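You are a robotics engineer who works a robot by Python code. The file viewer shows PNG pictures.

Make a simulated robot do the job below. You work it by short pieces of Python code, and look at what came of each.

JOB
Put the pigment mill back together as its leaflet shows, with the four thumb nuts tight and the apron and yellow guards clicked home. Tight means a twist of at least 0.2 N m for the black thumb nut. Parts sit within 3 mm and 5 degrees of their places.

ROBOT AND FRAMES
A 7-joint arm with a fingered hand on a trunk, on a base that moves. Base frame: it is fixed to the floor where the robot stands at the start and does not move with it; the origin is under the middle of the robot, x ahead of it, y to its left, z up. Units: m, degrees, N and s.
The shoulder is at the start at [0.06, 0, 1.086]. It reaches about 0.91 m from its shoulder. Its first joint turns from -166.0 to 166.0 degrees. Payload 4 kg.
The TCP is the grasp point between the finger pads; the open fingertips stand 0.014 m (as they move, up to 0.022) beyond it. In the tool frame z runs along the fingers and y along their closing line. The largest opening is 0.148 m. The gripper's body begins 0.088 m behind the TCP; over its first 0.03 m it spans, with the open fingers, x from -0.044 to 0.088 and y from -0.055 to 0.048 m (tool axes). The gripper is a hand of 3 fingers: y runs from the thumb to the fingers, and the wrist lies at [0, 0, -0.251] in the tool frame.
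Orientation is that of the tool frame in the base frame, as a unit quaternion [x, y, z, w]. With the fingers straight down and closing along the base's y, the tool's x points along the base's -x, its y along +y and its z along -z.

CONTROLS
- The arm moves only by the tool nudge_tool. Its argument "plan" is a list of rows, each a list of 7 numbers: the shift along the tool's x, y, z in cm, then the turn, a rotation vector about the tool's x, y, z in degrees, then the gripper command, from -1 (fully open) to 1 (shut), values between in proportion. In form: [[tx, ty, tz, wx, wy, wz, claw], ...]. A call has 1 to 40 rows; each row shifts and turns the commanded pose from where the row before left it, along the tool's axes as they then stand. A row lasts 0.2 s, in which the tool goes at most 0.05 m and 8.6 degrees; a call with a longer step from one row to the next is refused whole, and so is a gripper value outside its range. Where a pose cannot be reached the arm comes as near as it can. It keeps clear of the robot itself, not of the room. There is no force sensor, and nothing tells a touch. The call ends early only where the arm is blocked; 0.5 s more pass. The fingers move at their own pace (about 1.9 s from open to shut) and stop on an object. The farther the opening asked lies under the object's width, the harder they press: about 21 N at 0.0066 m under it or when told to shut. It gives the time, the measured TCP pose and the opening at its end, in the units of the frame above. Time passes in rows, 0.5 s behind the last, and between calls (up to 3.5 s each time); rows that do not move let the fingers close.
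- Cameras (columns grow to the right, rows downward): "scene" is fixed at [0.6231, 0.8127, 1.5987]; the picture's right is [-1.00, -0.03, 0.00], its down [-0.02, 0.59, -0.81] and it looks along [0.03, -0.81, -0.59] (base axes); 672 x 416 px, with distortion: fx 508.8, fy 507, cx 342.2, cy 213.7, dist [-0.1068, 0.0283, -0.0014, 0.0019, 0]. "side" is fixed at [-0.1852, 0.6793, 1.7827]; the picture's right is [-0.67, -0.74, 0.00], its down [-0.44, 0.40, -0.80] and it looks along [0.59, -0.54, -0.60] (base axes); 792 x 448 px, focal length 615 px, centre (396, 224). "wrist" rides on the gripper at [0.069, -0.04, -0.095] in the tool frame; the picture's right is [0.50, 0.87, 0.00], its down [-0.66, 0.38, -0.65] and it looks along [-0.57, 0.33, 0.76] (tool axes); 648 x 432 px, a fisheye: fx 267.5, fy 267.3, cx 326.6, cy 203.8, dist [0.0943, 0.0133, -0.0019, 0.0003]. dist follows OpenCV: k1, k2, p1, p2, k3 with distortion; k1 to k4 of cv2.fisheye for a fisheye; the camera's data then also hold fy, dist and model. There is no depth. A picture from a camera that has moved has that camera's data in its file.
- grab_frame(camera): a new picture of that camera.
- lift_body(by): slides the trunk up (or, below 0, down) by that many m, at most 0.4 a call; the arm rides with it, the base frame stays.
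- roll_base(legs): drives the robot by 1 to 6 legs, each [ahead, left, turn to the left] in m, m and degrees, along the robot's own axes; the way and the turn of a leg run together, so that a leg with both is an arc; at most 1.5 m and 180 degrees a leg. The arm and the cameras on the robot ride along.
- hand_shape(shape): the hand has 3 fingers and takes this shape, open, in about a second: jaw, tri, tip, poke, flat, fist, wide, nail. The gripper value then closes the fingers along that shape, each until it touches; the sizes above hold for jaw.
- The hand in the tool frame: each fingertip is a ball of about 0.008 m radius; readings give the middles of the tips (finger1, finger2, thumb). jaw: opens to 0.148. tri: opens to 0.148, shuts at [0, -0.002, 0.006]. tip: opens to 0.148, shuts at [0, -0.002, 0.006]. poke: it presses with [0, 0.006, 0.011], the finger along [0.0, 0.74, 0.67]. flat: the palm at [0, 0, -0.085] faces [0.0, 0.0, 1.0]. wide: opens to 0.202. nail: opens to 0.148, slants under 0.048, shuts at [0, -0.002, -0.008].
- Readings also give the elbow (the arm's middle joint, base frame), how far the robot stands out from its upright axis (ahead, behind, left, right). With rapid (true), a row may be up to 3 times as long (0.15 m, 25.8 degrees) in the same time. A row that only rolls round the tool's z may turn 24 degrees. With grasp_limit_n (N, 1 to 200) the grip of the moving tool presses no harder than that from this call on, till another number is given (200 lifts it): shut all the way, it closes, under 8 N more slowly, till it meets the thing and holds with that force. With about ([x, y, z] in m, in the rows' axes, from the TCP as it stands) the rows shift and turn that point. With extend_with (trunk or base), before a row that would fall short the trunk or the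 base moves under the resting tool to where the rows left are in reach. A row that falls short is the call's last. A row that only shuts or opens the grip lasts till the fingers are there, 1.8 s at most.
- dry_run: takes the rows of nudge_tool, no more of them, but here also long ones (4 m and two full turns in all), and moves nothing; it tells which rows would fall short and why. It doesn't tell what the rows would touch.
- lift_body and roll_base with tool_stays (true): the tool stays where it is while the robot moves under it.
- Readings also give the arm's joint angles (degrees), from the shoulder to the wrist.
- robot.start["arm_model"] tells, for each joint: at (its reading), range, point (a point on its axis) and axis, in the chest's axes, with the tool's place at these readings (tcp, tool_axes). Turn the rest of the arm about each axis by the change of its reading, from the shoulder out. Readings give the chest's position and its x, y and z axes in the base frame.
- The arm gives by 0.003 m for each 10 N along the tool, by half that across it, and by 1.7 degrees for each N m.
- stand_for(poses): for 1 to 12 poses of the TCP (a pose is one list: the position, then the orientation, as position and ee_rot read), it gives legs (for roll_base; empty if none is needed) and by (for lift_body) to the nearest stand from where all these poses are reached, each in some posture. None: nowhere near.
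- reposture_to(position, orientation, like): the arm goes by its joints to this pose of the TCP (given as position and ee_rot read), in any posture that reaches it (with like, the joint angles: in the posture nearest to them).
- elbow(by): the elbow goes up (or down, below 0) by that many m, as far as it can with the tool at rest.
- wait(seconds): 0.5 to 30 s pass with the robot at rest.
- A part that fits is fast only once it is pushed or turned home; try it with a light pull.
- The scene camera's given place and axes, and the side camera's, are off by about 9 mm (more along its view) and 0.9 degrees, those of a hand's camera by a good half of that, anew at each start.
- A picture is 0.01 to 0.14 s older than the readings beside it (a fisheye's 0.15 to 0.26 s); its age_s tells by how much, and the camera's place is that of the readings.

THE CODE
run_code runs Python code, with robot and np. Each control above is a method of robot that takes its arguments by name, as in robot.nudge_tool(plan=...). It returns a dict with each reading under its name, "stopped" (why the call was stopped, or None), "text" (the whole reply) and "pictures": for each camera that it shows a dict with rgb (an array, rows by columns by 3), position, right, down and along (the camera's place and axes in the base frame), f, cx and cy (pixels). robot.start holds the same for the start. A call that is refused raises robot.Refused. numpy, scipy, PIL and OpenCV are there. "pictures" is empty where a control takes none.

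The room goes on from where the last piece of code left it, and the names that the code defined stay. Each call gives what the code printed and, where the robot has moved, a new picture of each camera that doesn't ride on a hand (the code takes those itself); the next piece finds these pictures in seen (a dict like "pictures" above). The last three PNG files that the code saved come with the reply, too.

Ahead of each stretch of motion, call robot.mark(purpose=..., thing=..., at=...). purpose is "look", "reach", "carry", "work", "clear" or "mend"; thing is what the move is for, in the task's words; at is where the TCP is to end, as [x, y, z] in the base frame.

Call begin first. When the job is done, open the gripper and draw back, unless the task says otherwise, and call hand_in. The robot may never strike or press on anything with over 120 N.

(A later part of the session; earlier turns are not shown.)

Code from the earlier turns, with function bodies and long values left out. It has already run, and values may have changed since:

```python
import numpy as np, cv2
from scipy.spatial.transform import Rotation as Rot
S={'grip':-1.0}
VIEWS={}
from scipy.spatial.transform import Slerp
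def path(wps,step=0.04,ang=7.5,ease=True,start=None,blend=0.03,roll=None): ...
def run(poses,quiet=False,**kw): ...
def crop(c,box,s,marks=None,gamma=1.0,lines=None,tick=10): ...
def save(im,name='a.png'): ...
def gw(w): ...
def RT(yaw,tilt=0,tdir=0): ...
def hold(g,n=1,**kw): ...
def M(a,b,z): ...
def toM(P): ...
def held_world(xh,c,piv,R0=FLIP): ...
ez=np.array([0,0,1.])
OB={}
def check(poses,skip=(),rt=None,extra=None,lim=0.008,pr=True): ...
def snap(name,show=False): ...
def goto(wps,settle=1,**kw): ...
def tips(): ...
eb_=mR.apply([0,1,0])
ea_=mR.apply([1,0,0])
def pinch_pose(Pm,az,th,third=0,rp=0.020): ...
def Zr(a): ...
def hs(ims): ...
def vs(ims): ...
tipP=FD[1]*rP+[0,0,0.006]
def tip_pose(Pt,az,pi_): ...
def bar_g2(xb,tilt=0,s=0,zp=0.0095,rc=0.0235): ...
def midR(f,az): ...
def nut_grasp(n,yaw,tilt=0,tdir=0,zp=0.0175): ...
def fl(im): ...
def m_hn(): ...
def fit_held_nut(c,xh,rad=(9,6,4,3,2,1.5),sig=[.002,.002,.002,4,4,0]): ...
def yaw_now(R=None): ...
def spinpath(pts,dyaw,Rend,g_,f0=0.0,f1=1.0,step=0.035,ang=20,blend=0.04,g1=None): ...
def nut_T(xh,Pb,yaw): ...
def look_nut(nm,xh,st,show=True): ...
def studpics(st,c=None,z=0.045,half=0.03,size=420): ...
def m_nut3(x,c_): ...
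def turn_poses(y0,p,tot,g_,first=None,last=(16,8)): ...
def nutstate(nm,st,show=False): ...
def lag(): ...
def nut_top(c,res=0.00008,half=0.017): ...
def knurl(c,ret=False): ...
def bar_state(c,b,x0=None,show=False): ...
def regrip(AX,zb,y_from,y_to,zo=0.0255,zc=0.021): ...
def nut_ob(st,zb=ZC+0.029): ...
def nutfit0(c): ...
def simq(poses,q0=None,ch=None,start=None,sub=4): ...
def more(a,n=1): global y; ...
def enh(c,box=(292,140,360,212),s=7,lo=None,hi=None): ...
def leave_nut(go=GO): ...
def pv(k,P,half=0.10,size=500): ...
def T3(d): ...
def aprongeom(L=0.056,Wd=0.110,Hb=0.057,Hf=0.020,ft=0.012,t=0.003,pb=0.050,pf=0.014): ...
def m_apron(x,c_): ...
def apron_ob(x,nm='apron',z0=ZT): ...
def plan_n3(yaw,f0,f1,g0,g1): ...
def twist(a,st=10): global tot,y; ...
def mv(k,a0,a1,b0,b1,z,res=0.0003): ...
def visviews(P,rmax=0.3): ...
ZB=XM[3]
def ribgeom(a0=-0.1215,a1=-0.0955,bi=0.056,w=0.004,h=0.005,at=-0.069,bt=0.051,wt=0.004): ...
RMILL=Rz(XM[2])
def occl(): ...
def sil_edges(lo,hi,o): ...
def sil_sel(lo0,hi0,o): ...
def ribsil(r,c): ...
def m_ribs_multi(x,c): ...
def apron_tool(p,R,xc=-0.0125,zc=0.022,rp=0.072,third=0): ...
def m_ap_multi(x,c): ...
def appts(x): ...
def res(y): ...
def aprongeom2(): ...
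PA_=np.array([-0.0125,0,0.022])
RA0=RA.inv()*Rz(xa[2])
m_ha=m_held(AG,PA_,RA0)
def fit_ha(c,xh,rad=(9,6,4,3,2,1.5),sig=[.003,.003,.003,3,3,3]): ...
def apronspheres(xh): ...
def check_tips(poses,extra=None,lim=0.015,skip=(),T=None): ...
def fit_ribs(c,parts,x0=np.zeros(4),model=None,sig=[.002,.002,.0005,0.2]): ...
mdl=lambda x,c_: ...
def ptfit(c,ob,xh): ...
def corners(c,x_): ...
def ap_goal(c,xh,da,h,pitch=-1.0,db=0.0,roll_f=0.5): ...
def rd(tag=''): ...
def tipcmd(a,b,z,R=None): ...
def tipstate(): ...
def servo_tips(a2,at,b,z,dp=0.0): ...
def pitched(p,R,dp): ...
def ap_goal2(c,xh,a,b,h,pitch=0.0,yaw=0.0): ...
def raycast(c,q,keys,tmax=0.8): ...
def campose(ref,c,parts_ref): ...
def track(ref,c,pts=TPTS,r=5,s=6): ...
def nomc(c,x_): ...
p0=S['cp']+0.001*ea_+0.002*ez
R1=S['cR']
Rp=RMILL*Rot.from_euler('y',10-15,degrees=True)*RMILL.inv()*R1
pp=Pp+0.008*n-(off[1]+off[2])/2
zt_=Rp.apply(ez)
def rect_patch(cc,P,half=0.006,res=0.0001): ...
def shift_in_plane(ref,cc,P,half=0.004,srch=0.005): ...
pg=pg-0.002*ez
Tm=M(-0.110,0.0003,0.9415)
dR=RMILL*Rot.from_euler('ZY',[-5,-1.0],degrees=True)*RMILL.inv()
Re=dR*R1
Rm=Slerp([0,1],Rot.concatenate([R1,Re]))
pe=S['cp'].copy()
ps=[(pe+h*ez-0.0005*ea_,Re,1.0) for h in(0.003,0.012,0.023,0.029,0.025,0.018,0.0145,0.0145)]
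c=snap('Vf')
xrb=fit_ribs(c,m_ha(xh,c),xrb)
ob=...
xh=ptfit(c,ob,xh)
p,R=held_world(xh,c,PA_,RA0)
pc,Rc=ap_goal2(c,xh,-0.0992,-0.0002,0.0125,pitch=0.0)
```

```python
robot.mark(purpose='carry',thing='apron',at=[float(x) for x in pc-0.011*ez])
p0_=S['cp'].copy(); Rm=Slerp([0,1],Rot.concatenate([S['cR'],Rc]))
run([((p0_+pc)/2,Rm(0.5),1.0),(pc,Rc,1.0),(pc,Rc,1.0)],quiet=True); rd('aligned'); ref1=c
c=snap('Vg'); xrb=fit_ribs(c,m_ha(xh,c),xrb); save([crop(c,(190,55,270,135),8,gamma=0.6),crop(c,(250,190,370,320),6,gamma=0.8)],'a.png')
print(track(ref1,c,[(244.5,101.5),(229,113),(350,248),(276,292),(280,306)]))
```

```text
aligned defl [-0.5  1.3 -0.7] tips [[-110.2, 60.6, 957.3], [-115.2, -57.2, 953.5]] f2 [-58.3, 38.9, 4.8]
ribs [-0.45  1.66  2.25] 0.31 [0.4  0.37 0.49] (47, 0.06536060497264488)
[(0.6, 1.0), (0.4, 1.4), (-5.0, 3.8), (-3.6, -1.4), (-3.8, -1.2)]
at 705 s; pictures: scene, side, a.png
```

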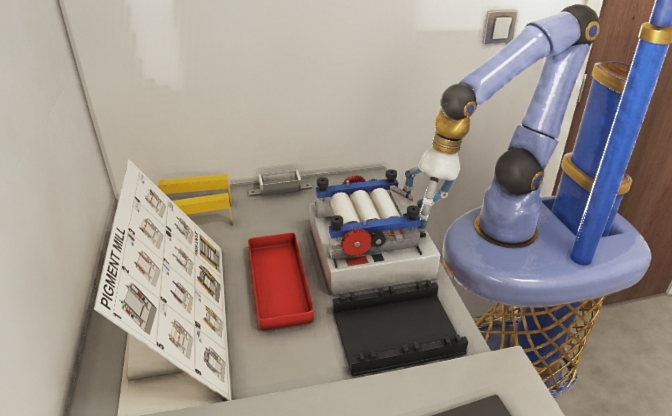

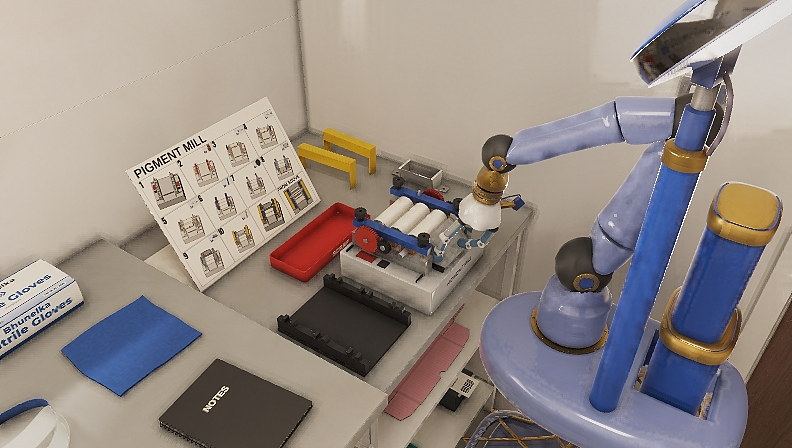

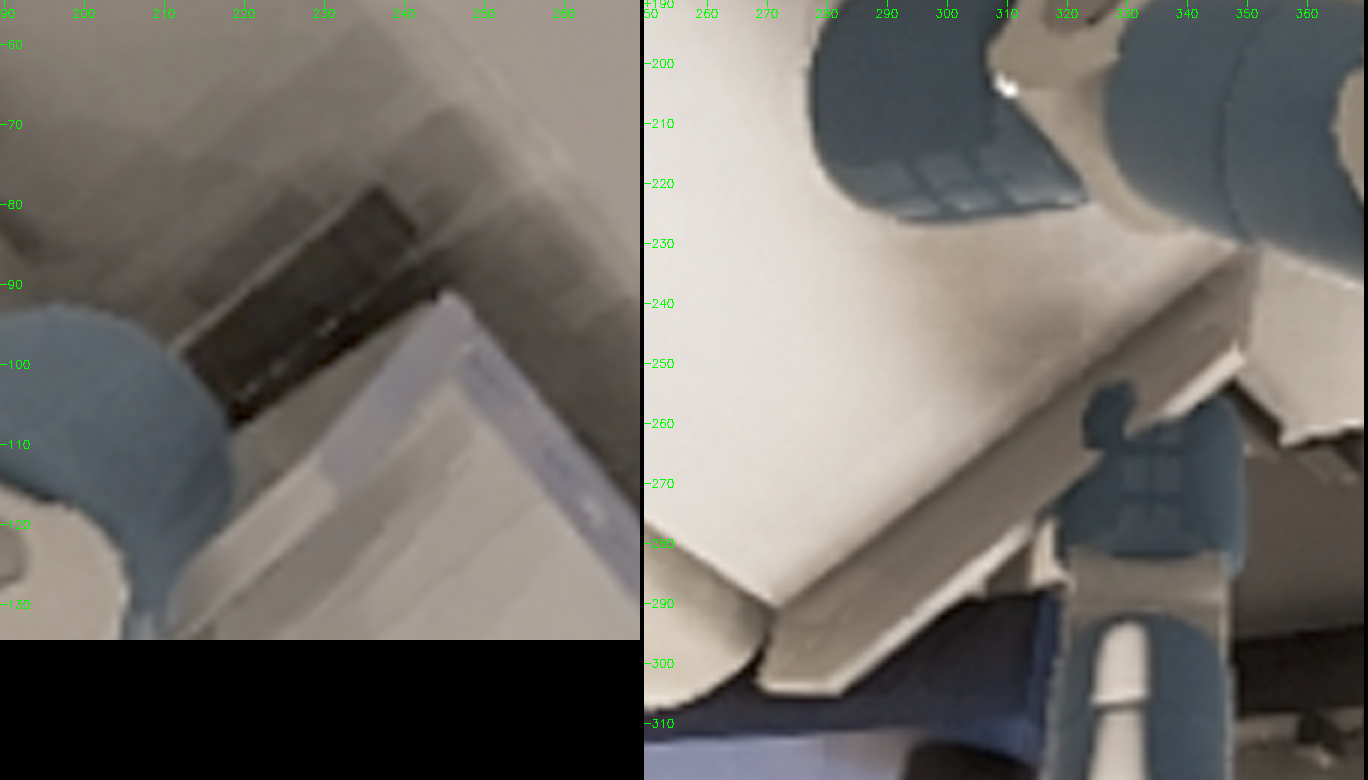

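```python
ob={'nbf':(245.3,90.8),'ntf_o':(228.3,112.3),'ntf_i':(231.5,116.3),'npf':(245.2,102.5),'ftf_o':(349.5,248.7),'fk_o':(282.3,305.3),'ftb_o':(268.7,304.3),'fpb':(272,290.5)}
xh=ptfit(c,ob,xh); print(xh); corners(c,xh); nomc(c,xh)
p,R=held_world(xh,c,PA_,RA0); print('tips on part',np.round(R.inv().apply(c['P']+c['Rt'].apply(np.array(S['r']['fingertips']))-p)*1000,1).tolist())
c['mill']=(M(-0.0005,0.001,ZB+0.0007),RMILL*Zr(0.15)); pc,Rc=ap_goal2(c,xh,-0.0992,-0.0002,0.0115,pitch=0.0); print((pc-S['cp'])*1000,(Rc*S['cR'].inv()).as_rotvec(degrees=True)); print(simq([(pc-0.010*ez,Rc,1)],sub=2)[0])
```

```text
[ 1.8 -0.4 -0.3 -0.1  0.4  0.4 -1.6  0.  -0.4 -0.1 -0.8 -0.9  1.6  0.5 -0.5  0.7]
[-0.0304 -0.0136  0.0062 -4.4464 11.038  -1.2678]
{'nbf': [-128.3, -52.8, 9.8], 'nbb': [-72.4, -54.6, 8.6], 'fbf': [-124.7, 55.0, 10.5], 'fbb': [-68.9, 53.2, 9.3], 'npb': [-71.3, -52.5, 56.5], 'fpb': [-67.9, 50.2, 57.2]}
nominal [-99.    1.3  11.8] [-1.54  1.25  0.41]
tips on part [[-30.9, -3.2, 34.3], [-13.3, 59.4, 24.8], [-15.1, -58.5, 21.8]]
[-0.5499 -2.1887 -0.5786] [-0.0861 -1.3123  1.6993]
[[ -23.0492  -26.4245  -13.0003  145.7433   -9.2128   48.1341 -101.7637]]
at 705 s; pictures: none, as the robot has not moved
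```

```python
ref1=c
run([(pc-h*ez,Rc,1.0) for h in(0,0.0005,0.0025,0.005,0.007,0.007)],quiet=True); rd('in')
c=snap('Vh'); xrb=fit_ribs(c,m_ha(xh,c),xrb); save([crop(c,(190,55,270,135),8,gamma=0.6),crop(c,(250,190,370,320),6,gamma=0.8)],'a.png')
print(track(ref1,c,[(245.2,102.5),(230,114),(272,290.5),(275,305)])); corners(c,xh); nomc(c,xh)
```

```text
in defl [0.1 1.2 0.8] tips [[-112.7, 59.6, 951.3], [-113.9, -58.3, 948.9]] f2 [-58.3, 38.9, 4.8]
ribs [-1.43  2.03  2.21] 0.3 [0.42 0.38 0.49] (38, 0.06480098372242803)
[(0.2, 0.2), (0.2, 0.0), (0.0, 0.0), (0.0, -0.2)]
{'nbf': [-125.9, -55.4, 4.0], 'nbb': [-70.0, -55.4, 4.1], 'fbf': [-125.9, 52.5, 3.3], 'fbb': [-70.0, 52.5, 3.4], 'npb': [-70.1, -52.5, 52.0], 'fpb': [-70.1, 50.3, 51.3]}
nominal [-99.4   0.1   5.9] [ 0.29 -0.13 -0.38]
at 706 s; pictures: scene, side, a.png
```

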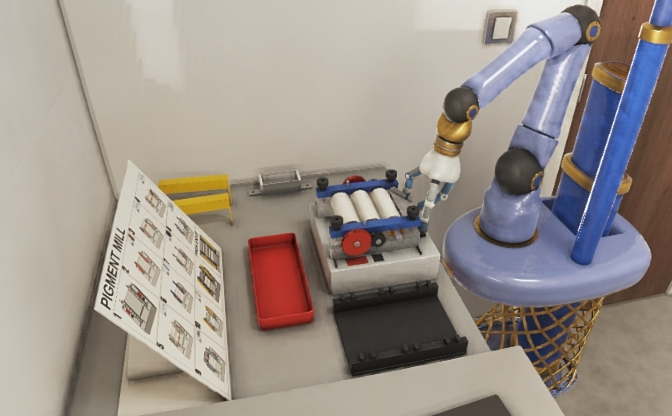

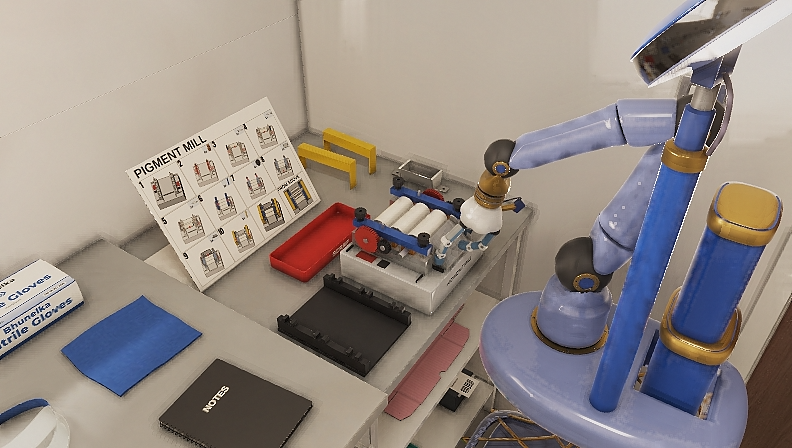

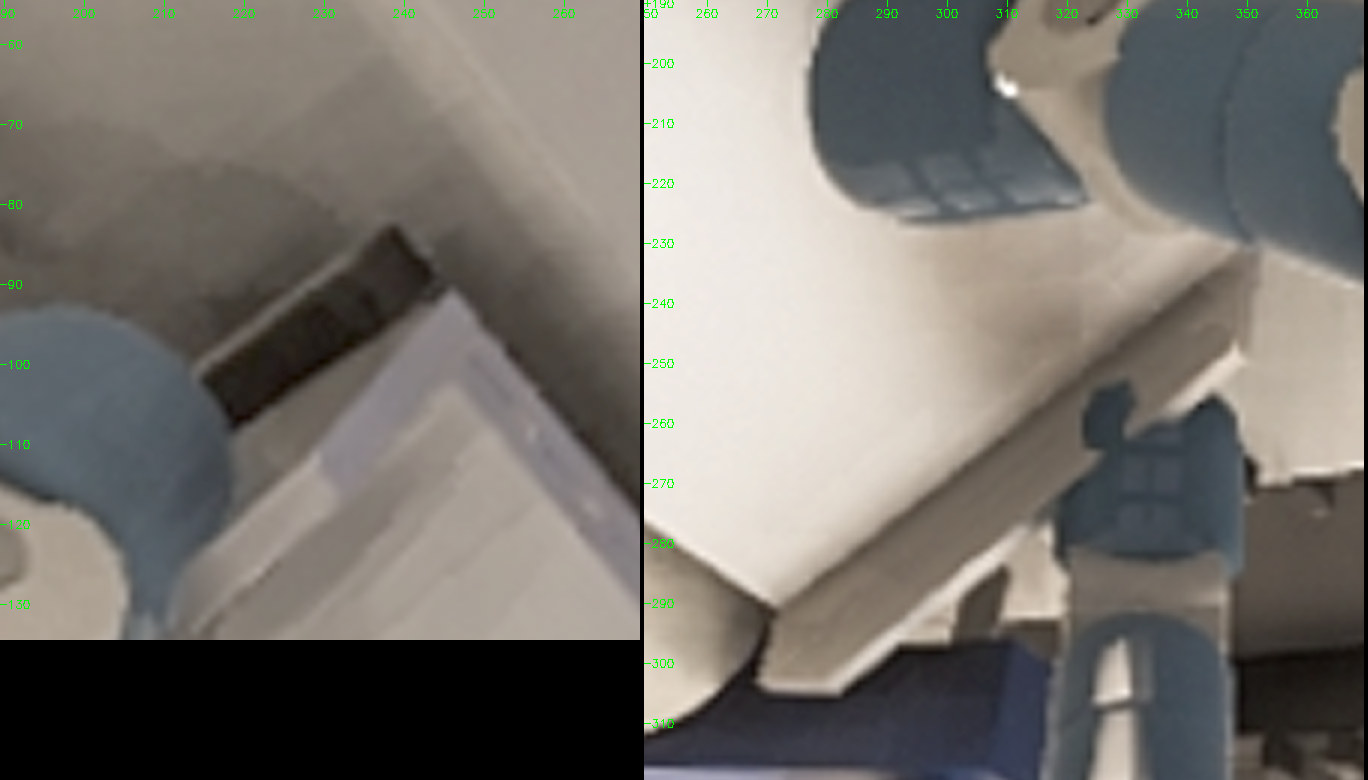

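```python
pc=S['cp']+0.0009*eb_+0.0007*ea_; Rc=S['cR']
run([(pc-h*ez,Rc,1.0) for h in(0.0,0.002,0.004,0.004)],quiet=True); rd('low')
c=snap('Vi'); xrb=fit_ribs(c,m_ha(xh,c),xrb); save([crop(c,(190,55,270,135),8,gamma=0.6),crop(c,(250,190,370,320),6,gamma=0.8)],'a.png')
print(track(ref1,c,[(245.2,102.5),(230,114),(272,290.5),(275,305)])); corners(c,xh); nomc(c,xh)
```

```text
low defl [1.1 1.6 0. ] tips [[-110.0, 61.4, 946.2], [-112.2, -57.0, 944.2]] f2 [-59.3, 38.9, 5.4]
ribs [-0.54  1.68  2.  ] 0.23 [0.34 0.35 0.45] (37, 0.10529404112320391)
[(0.4, 0.6), (-0.6, 1.6), (-0.8, 0.6), (-0.8, 0.4)]
{'nbf': [-124.7, -54.2, -0.1], 'nbb': [-68.8, -54.1, 0.1], 'fbf': [-124.8, 53.7, -0.7], 'fbb': [-68.9, 53.8, -0.5], 'npb': [-68.9, -51.3, 48.0], 'fpb': [-69.0, 51.4, 47.4]}
nominal [-97.3   1.1   1.7] [ 0.29 -0.21 -0.3 ]
at 707 s; pictures: scene, side, a.png
```

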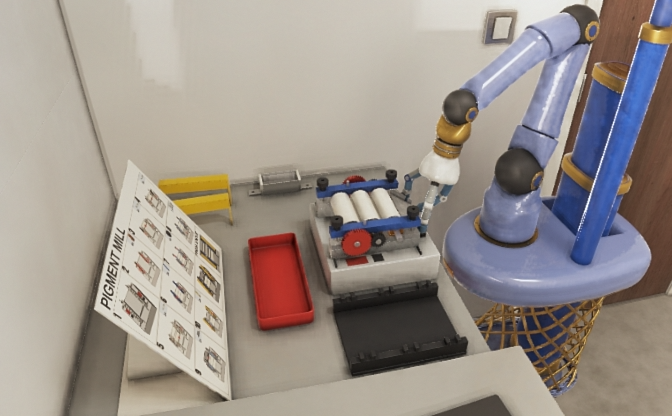

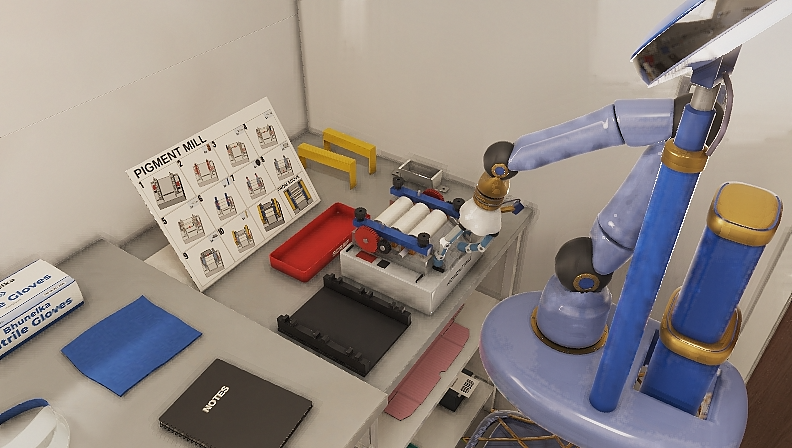

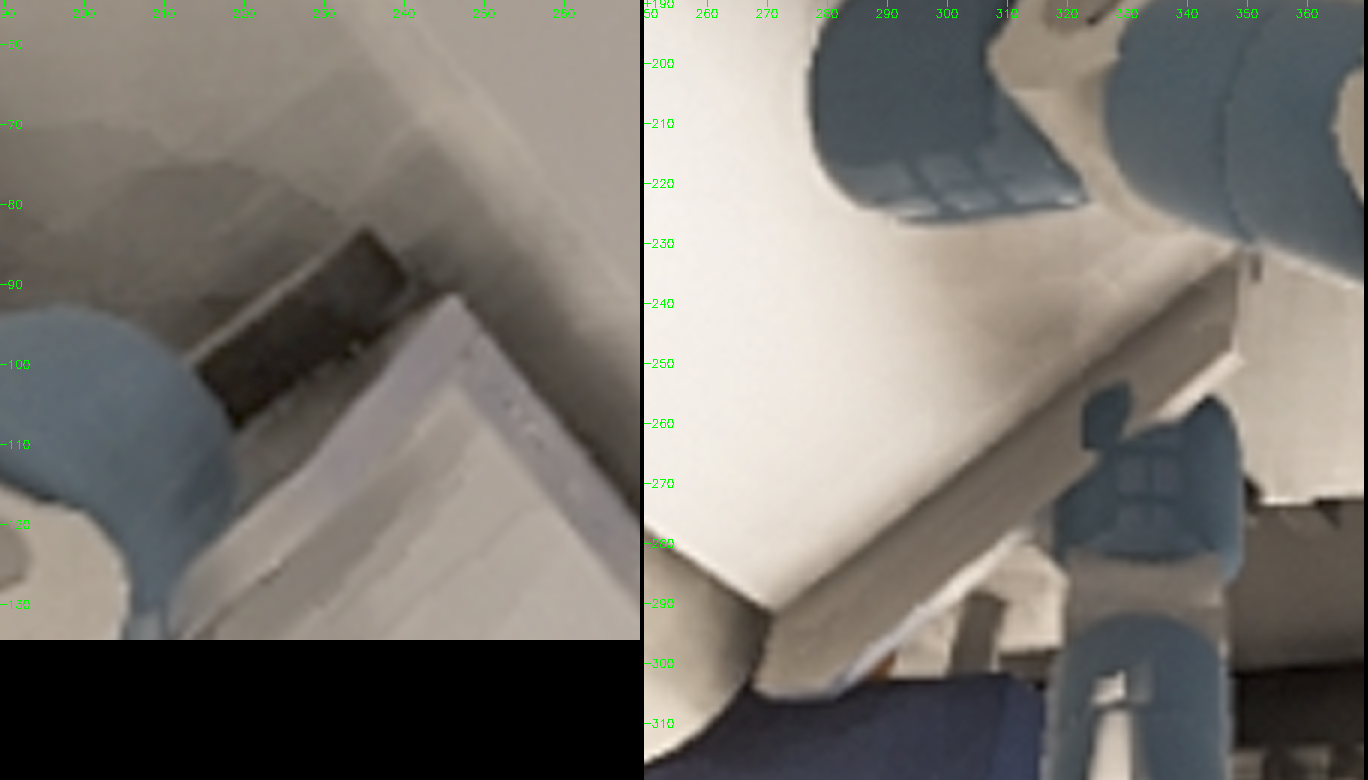

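```python
import inspect, time, datetime
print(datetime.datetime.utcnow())
print(S.keys())
print({k:S['r'][k] for k in S['r'] if k not in ('text','pictures')})
print('cp',S['cp'])
print('pp',pp,toM(pp),'zt_',zt_)
print('Rp',Rp)
print('p0',p0,toM(p0),'pg',pg,toM(pg))
print('R1',R1)
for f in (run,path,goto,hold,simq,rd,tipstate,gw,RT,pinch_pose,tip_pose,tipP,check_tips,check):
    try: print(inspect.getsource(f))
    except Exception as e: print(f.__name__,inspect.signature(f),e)
```

```text
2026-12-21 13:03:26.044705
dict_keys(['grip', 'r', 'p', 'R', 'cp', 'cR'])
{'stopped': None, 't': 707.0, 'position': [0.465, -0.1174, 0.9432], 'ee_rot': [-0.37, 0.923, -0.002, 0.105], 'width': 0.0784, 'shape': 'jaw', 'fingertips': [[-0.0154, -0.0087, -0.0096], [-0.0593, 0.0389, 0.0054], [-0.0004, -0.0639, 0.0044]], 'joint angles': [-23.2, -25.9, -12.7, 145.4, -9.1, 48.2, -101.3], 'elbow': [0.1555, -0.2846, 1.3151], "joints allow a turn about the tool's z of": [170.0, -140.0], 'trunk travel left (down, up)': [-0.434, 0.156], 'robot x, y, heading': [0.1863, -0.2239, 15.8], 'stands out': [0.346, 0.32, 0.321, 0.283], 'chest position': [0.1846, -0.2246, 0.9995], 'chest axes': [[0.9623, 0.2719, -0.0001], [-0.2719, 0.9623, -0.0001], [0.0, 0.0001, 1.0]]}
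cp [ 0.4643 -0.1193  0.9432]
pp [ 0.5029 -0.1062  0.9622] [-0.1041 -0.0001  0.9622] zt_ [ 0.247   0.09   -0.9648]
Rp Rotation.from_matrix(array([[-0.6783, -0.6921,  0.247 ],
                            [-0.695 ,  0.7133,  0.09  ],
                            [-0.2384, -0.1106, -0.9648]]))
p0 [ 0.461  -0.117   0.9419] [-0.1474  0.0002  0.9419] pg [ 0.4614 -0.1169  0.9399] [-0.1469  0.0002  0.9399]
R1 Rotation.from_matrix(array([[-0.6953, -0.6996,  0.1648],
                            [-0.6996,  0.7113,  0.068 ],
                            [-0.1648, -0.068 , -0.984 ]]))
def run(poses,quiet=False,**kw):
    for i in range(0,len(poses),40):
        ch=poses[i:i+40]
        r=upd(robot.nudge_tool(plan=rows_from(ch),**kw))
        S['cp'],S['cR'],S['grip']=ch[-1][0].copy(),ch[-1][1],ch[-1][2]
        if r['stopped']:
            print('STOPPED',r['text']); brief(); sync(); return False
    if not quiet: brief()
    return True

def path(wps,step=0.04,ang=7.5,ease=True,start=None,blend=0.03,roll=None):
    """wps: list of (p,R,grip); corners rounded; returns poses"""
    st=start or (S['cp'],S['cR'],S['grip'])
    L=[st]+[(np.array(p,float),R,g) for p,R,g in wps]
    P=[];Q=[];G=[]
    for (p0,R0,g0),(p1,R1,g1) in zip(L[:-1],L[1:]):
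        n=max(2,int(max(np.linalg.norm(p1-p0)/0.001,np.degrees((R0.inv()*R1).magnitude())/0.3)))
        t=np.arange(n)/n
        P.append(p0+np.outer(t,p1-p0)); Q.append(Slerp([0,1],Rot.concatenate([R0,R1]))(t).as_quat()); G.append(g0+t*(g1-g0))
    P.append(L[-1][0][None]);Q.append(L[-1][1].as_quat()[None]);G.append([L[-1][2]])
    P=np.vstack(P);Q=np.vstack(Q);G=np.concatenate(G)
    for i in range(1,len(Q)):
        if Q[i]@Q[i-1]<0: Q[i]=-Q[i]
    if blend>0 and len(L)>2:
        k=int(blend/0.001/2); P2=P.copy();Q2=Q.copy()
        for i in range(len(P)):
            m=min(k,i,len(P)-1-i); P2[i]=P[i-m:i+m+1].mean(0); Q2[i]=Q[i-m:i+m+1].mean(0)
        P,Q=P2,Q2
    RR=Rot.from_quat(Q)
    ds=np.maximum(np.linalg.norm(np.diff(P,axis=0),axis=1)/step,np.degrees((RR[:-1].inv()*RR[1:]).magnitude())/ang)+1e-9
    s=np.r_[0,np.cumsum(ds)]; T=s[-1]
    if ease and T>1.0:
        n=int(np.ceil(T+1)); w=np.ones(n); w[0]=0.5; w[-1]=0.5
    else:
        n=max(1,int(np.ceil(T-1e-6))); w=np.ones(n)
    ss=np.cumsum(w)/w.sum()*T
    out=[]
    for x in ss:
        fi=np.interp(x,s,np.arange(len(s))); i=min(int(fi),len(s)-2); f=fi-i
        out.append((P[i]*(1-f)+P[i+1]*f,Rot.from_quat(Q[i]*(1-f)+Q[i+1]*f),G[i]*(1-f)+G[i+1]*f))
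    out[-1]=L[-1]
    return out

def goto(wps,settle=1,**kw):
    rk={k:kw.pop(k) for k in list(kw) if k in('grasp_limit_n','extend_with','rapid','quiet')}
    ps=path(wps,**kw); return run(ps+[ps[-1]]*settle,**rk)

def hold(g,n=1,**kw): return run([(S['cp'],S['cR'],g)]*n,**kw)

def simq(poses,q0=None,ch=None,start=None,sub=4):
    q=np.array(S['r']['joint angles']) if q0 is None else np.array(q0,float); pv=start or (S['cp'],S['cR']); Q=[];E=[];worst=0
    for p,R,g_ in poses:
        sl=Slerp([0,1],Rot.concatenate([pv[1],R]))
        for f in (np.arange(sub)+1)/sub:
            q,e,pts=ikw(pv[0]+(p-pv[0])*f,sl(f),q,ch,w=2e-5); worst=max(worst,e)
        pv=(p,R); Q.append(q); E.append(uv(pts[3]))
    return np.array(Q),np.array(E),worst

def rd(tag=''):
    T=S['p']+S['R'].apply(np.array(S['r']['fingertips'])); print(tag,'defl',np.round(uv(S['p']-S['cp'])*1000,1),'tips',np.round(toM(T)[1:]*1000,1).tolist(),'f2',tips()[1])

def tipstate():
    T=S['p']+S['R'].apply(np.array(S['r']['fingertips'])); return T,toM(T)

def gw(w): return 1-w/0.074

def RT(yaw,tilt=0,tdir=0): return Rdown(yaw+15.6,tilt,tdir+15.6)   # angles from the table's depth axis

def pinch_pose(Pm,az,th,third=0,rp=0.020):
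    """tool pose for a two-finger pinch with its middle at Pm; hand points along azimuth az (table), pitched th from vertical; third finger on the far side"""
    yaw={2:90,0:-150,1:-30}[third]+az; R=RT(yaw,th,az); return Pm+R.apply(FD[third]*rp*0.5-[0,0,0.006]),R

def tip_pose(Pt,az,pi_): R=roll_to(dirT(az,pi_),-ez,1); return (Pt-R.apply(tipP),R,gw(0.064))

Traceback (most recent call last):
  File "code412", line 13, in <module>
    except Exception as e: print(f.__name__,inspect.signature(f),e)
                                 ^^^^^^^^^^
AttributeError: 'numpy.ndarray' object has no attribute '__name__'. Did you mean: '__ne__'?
at 707 s; pictures: none, as the robot has not moved
```

```python
cw=robot.grab_frame(camera='wrist')['pictures']['wrist']
cs=robot.grab_frame(camera='scene')['pictures']['scene']
cd=robot.grab_frame(camera='side')['pictures']['side']
from PIL import Image
Image.fromarray(cv2.resize(cw['rgb'],None,fx=2,fy=2,interpolation=cv2.INTER_CUBIC)).save('w.png')
Image.fromarray(cv2.resize(cs['rgb'],None,fx=2,fy=2,interpolation=cv2.INTER_CUBIC)).save('s.png')
Image.fromarray(cv2.resize(cd['rgb'],None,fx=2,fy=2,interpolation=cv2.INTER_CUBIC)).save('d.png')
```

```text
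at 707 s; pictures: w.png, s.png, d.png
```

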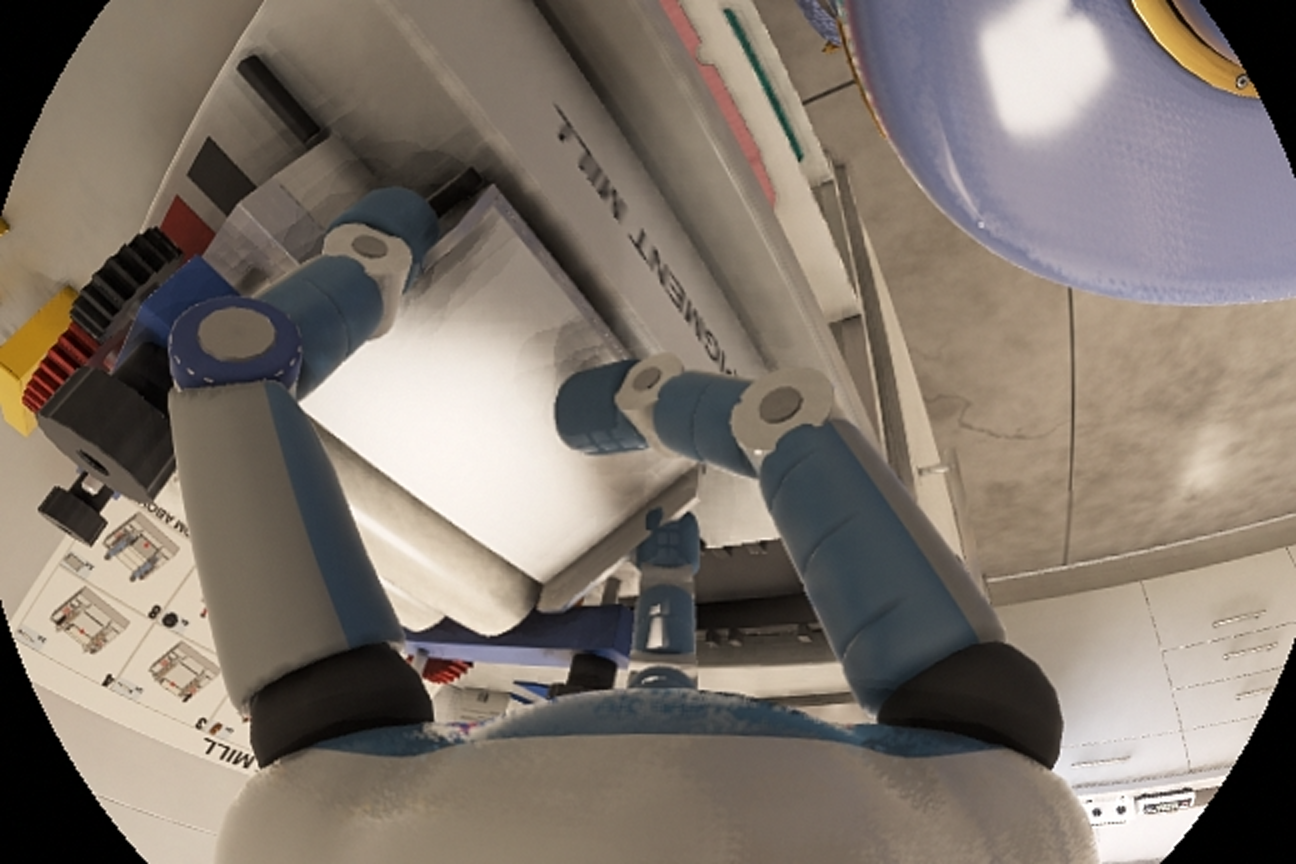

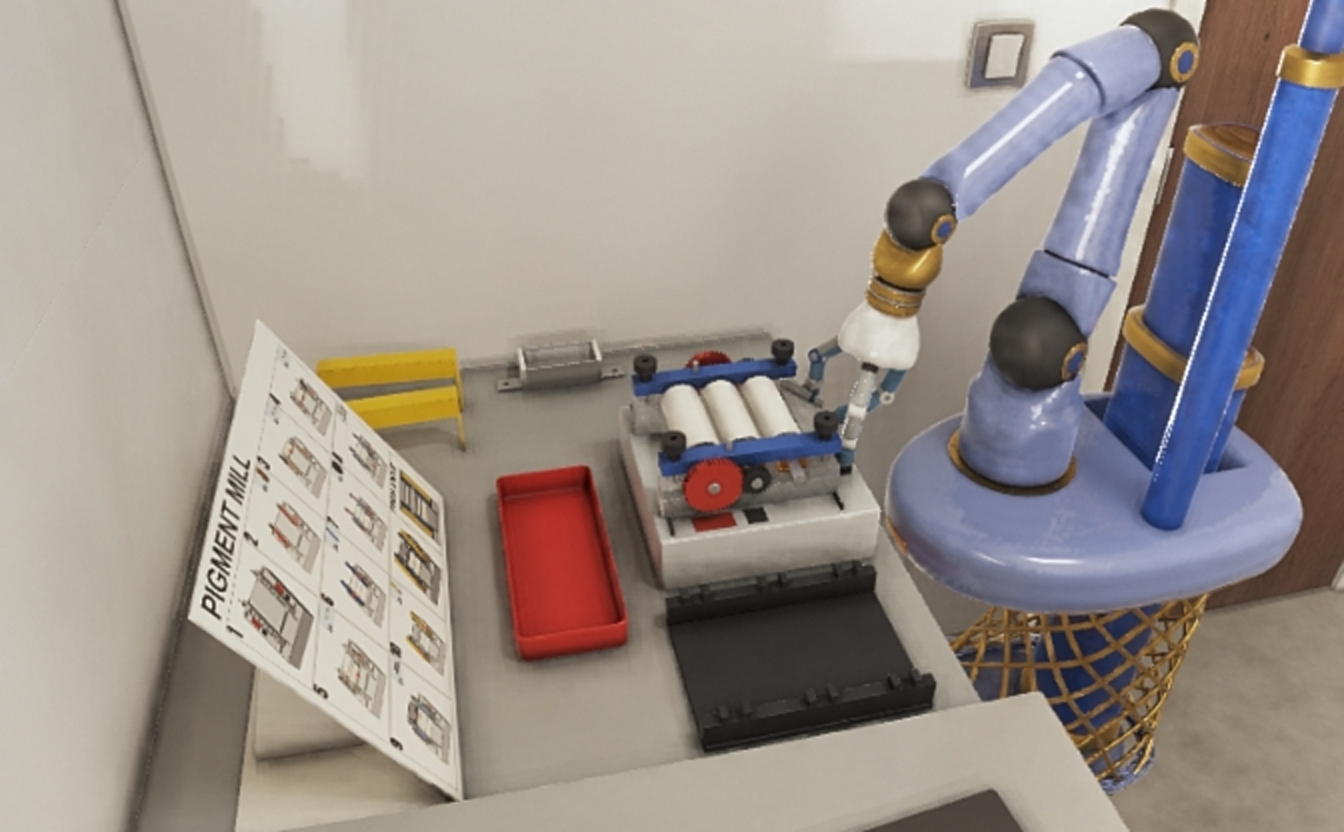

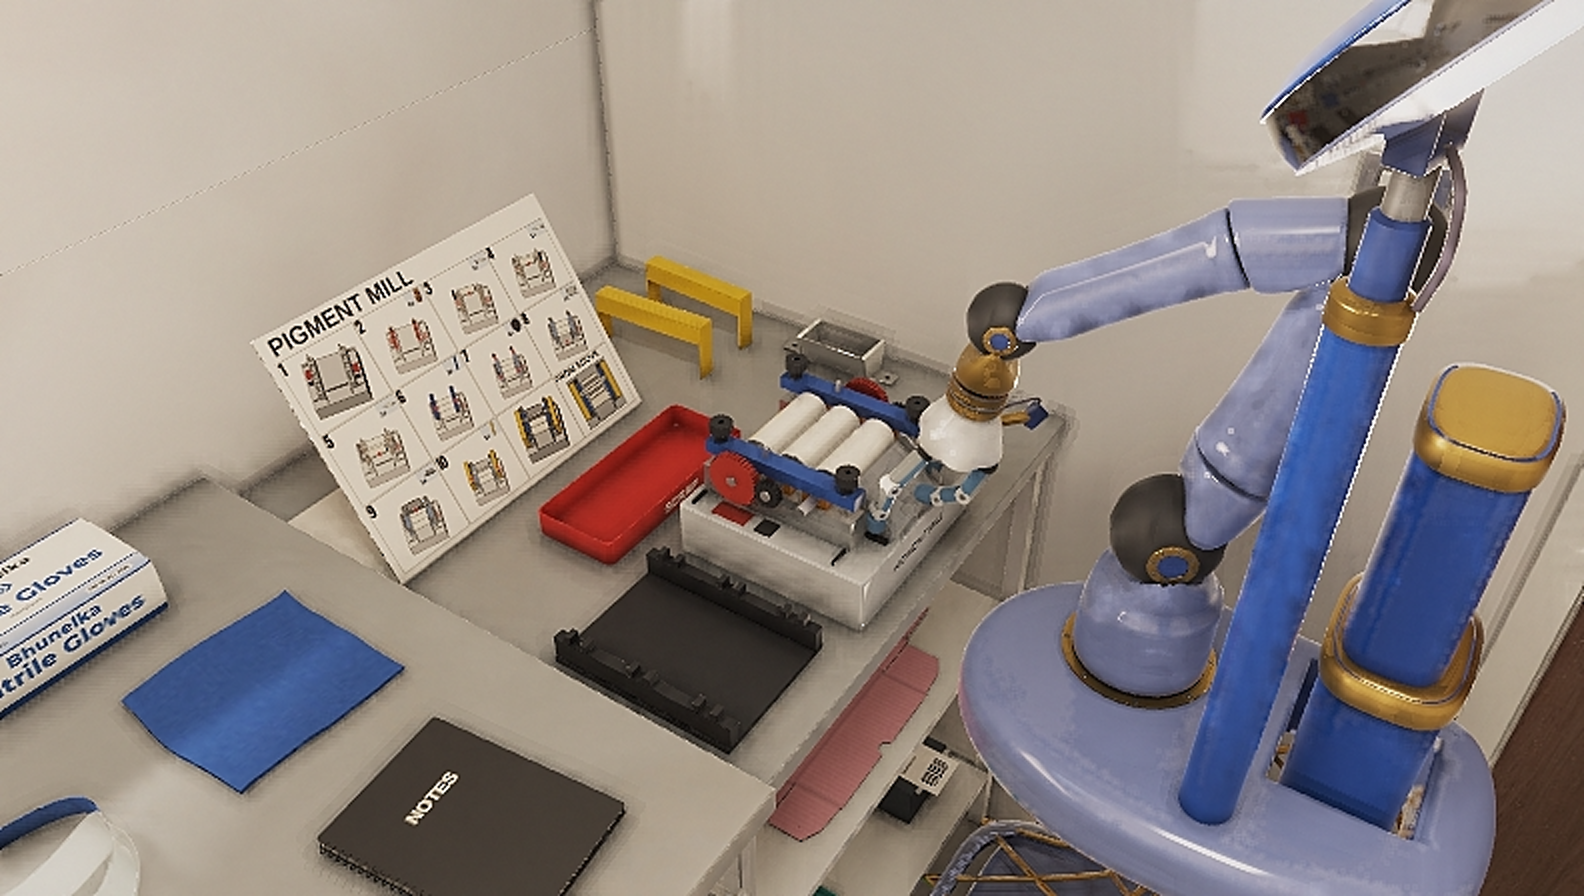

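```python
ims=[]
for k in ['w3','w4','Ph','Pi']:
    ims.append(VIEWS[k]['rgb'])
save(cv2.resize(vs([hs(ims[:2]),hs(ims[2:])]),None,fx=1.4,fy=1.4,interpolation=cv2.INTER_CUBIC),'a.png')
```

```text
at 707 s; pictures: a.png
```

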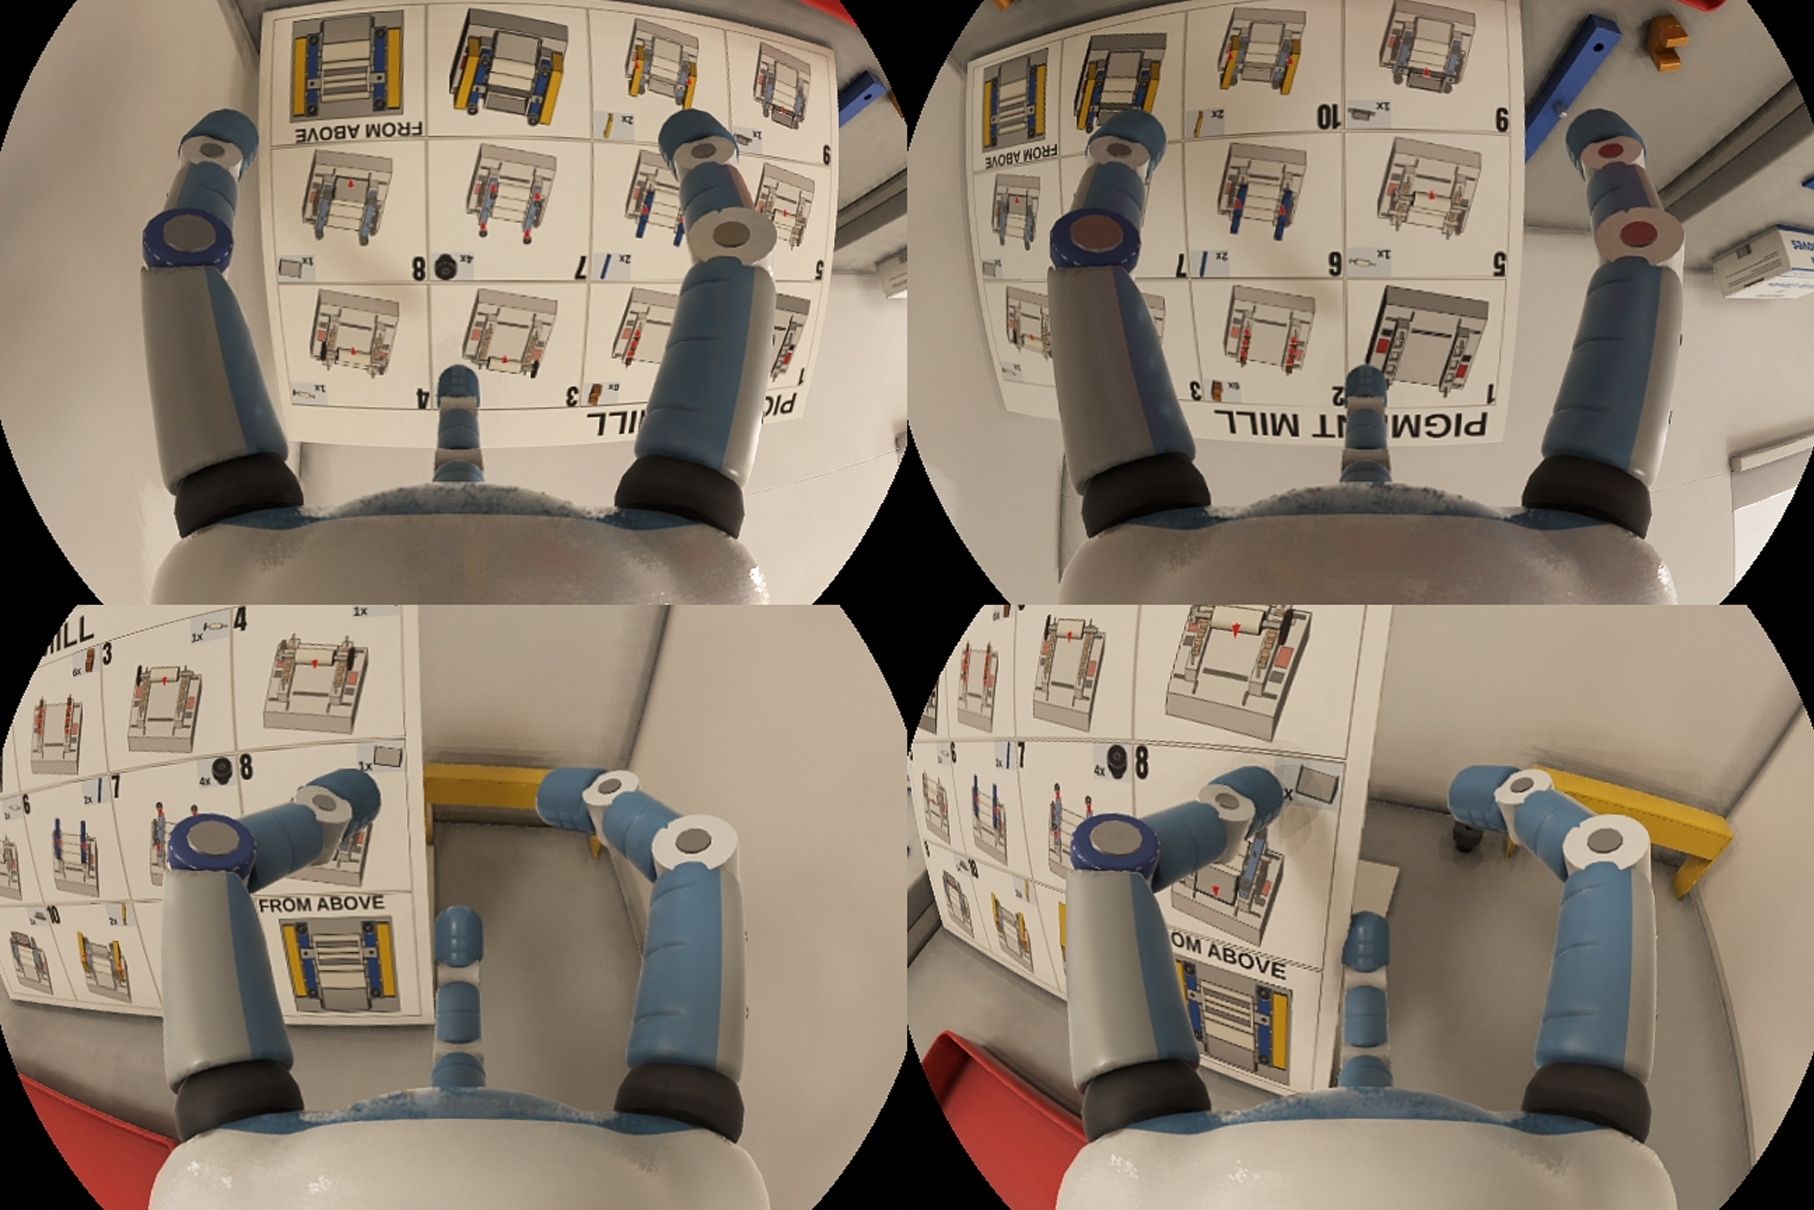

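```python
a=crop(VIEWS['w3'],(195,95,310,205),7,tick=1000)[::-1,::-1]
b=crop(VIEWS['w3'],(195,0,420,100),7,tick=1000)[::-1,::-1]
c_=crop(VIEWS['Pi'],(175,110,290,260),5.13,tick=1000)
save(vs([hs([a,c_]),b]),'a.png')
```

```text
at 707 s; pictures: a.png
```

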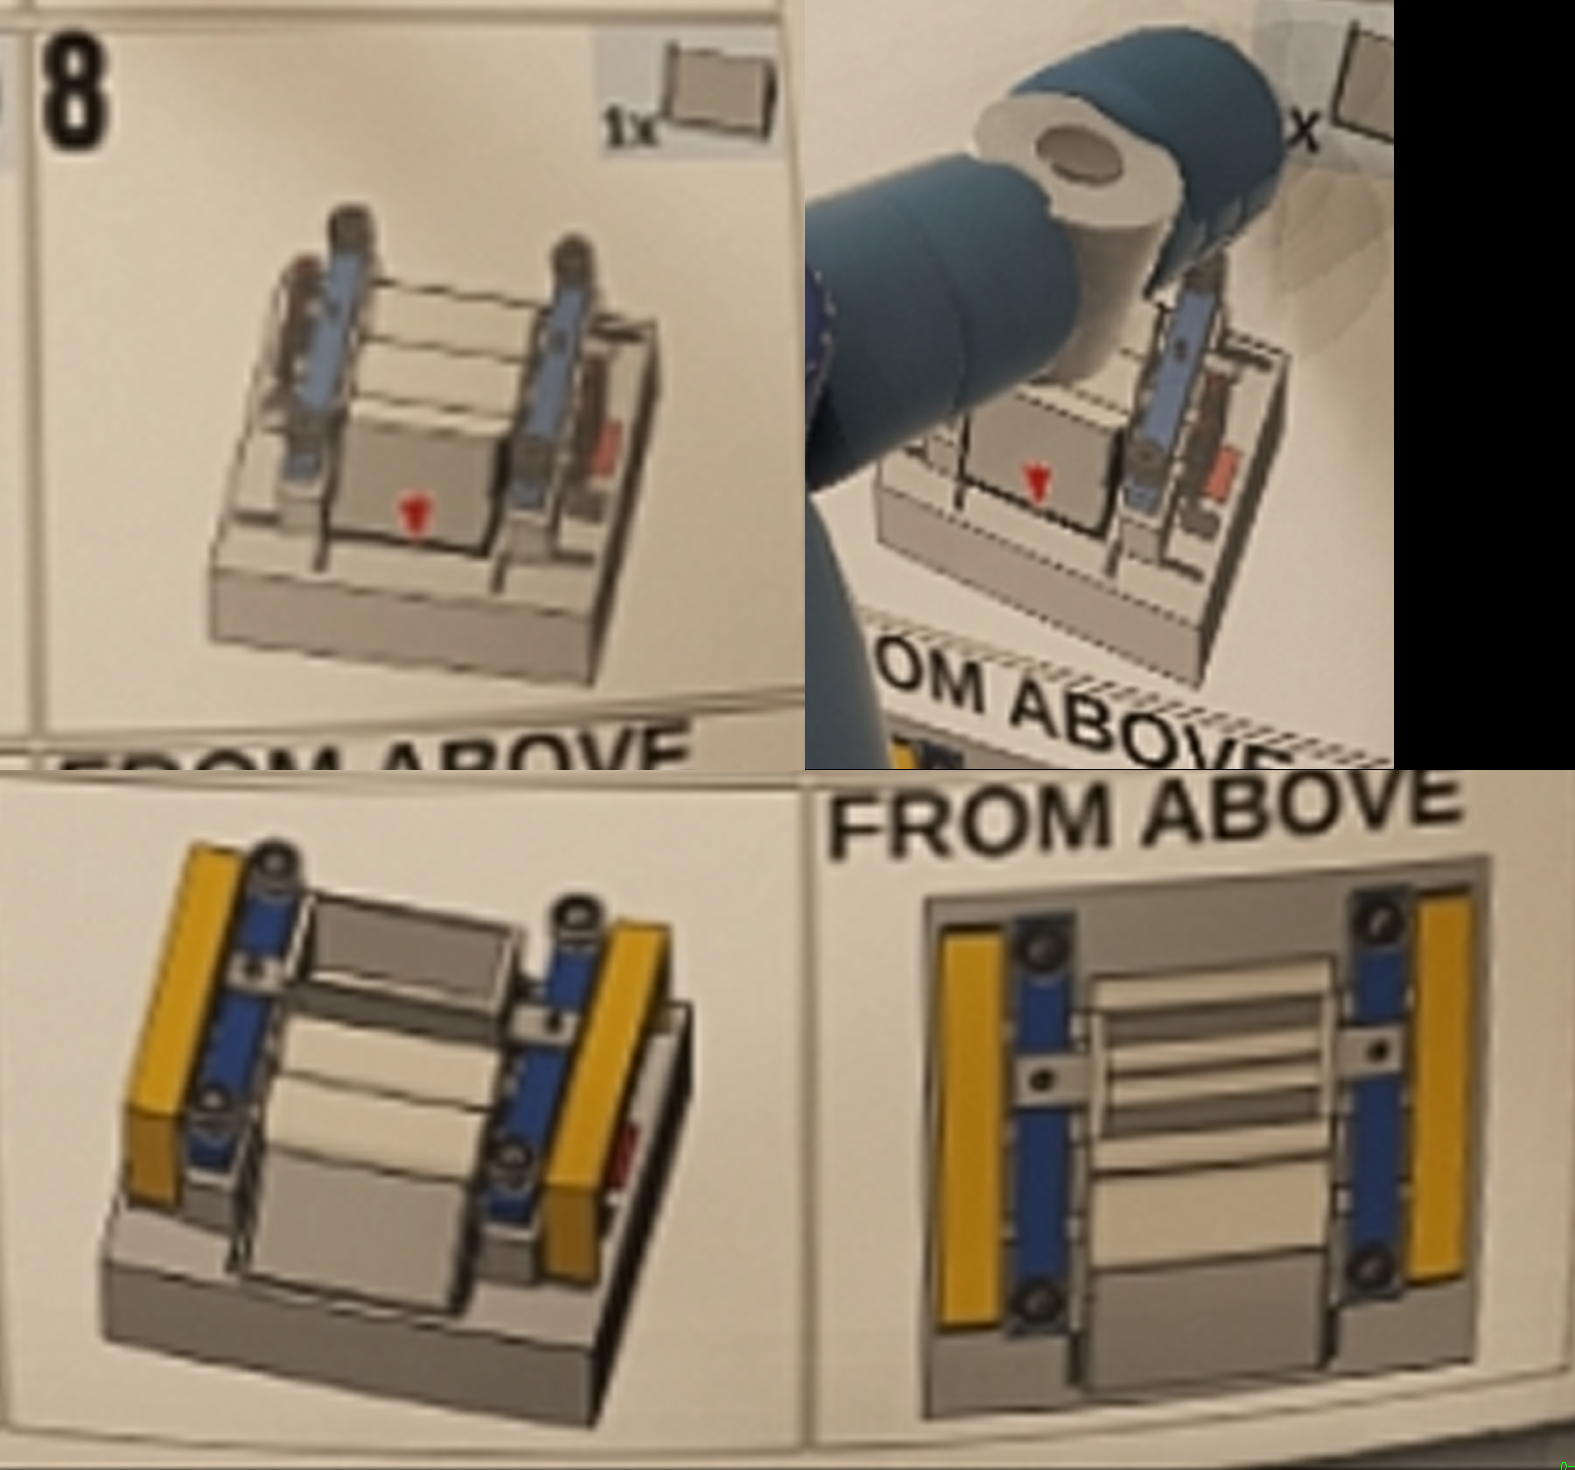

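```python
c0=snap('Wa')
robot.mark(purpose='clear',thing='apron',at=[float(x) for x in p0])
cp,cR=S['cp'].copy(),S['cR']
sl=Slerp([0,1],Rot.concatenate([cR,R1]))
ps=[(cp,cR,gw(0.122)),(cp,cR,gw(0.130))]+[(cp+(p0-cp)*f,sl(f),gw(w)) for f,w in ((0.25,0.136),(0.6,0.141),(1,0.142))]+[(p0,R1,gw(0.142))]*2
Q,E,e=simq(ps,sub=2); print(np.round(Q[:,3],1),e)
run(ps); rd('open')
c=snap('Wb')
save(hs([crop(c0,(150,50,420,330),3),crop(c,(150,50,420,330),3)]),'a.png')
```

```text
[145.8 145.8 145.5 145.2 144.8 144.8 144.8] 1.6835937712166577e-07
t 710.0 stop None p [ 0.4609 -0.1167  0.9421] err mm [-0.1  0.3  0.2] deg [-0.16  0.37  0.1 ] w 0.1438 q [-24.2, -24.6, -13.3, 144.5, -8.2, 49.9, -102.8] trunk [-0.434, 0.156]
open defl [0.  0.3 0.2] tips [[-105.2, 71.1, 944.6], [-107.3, -67.5, 940.8]] f2 [-71.5, 40.2, 6.3]
at 710 s; pictures: scene, side, a.png
```

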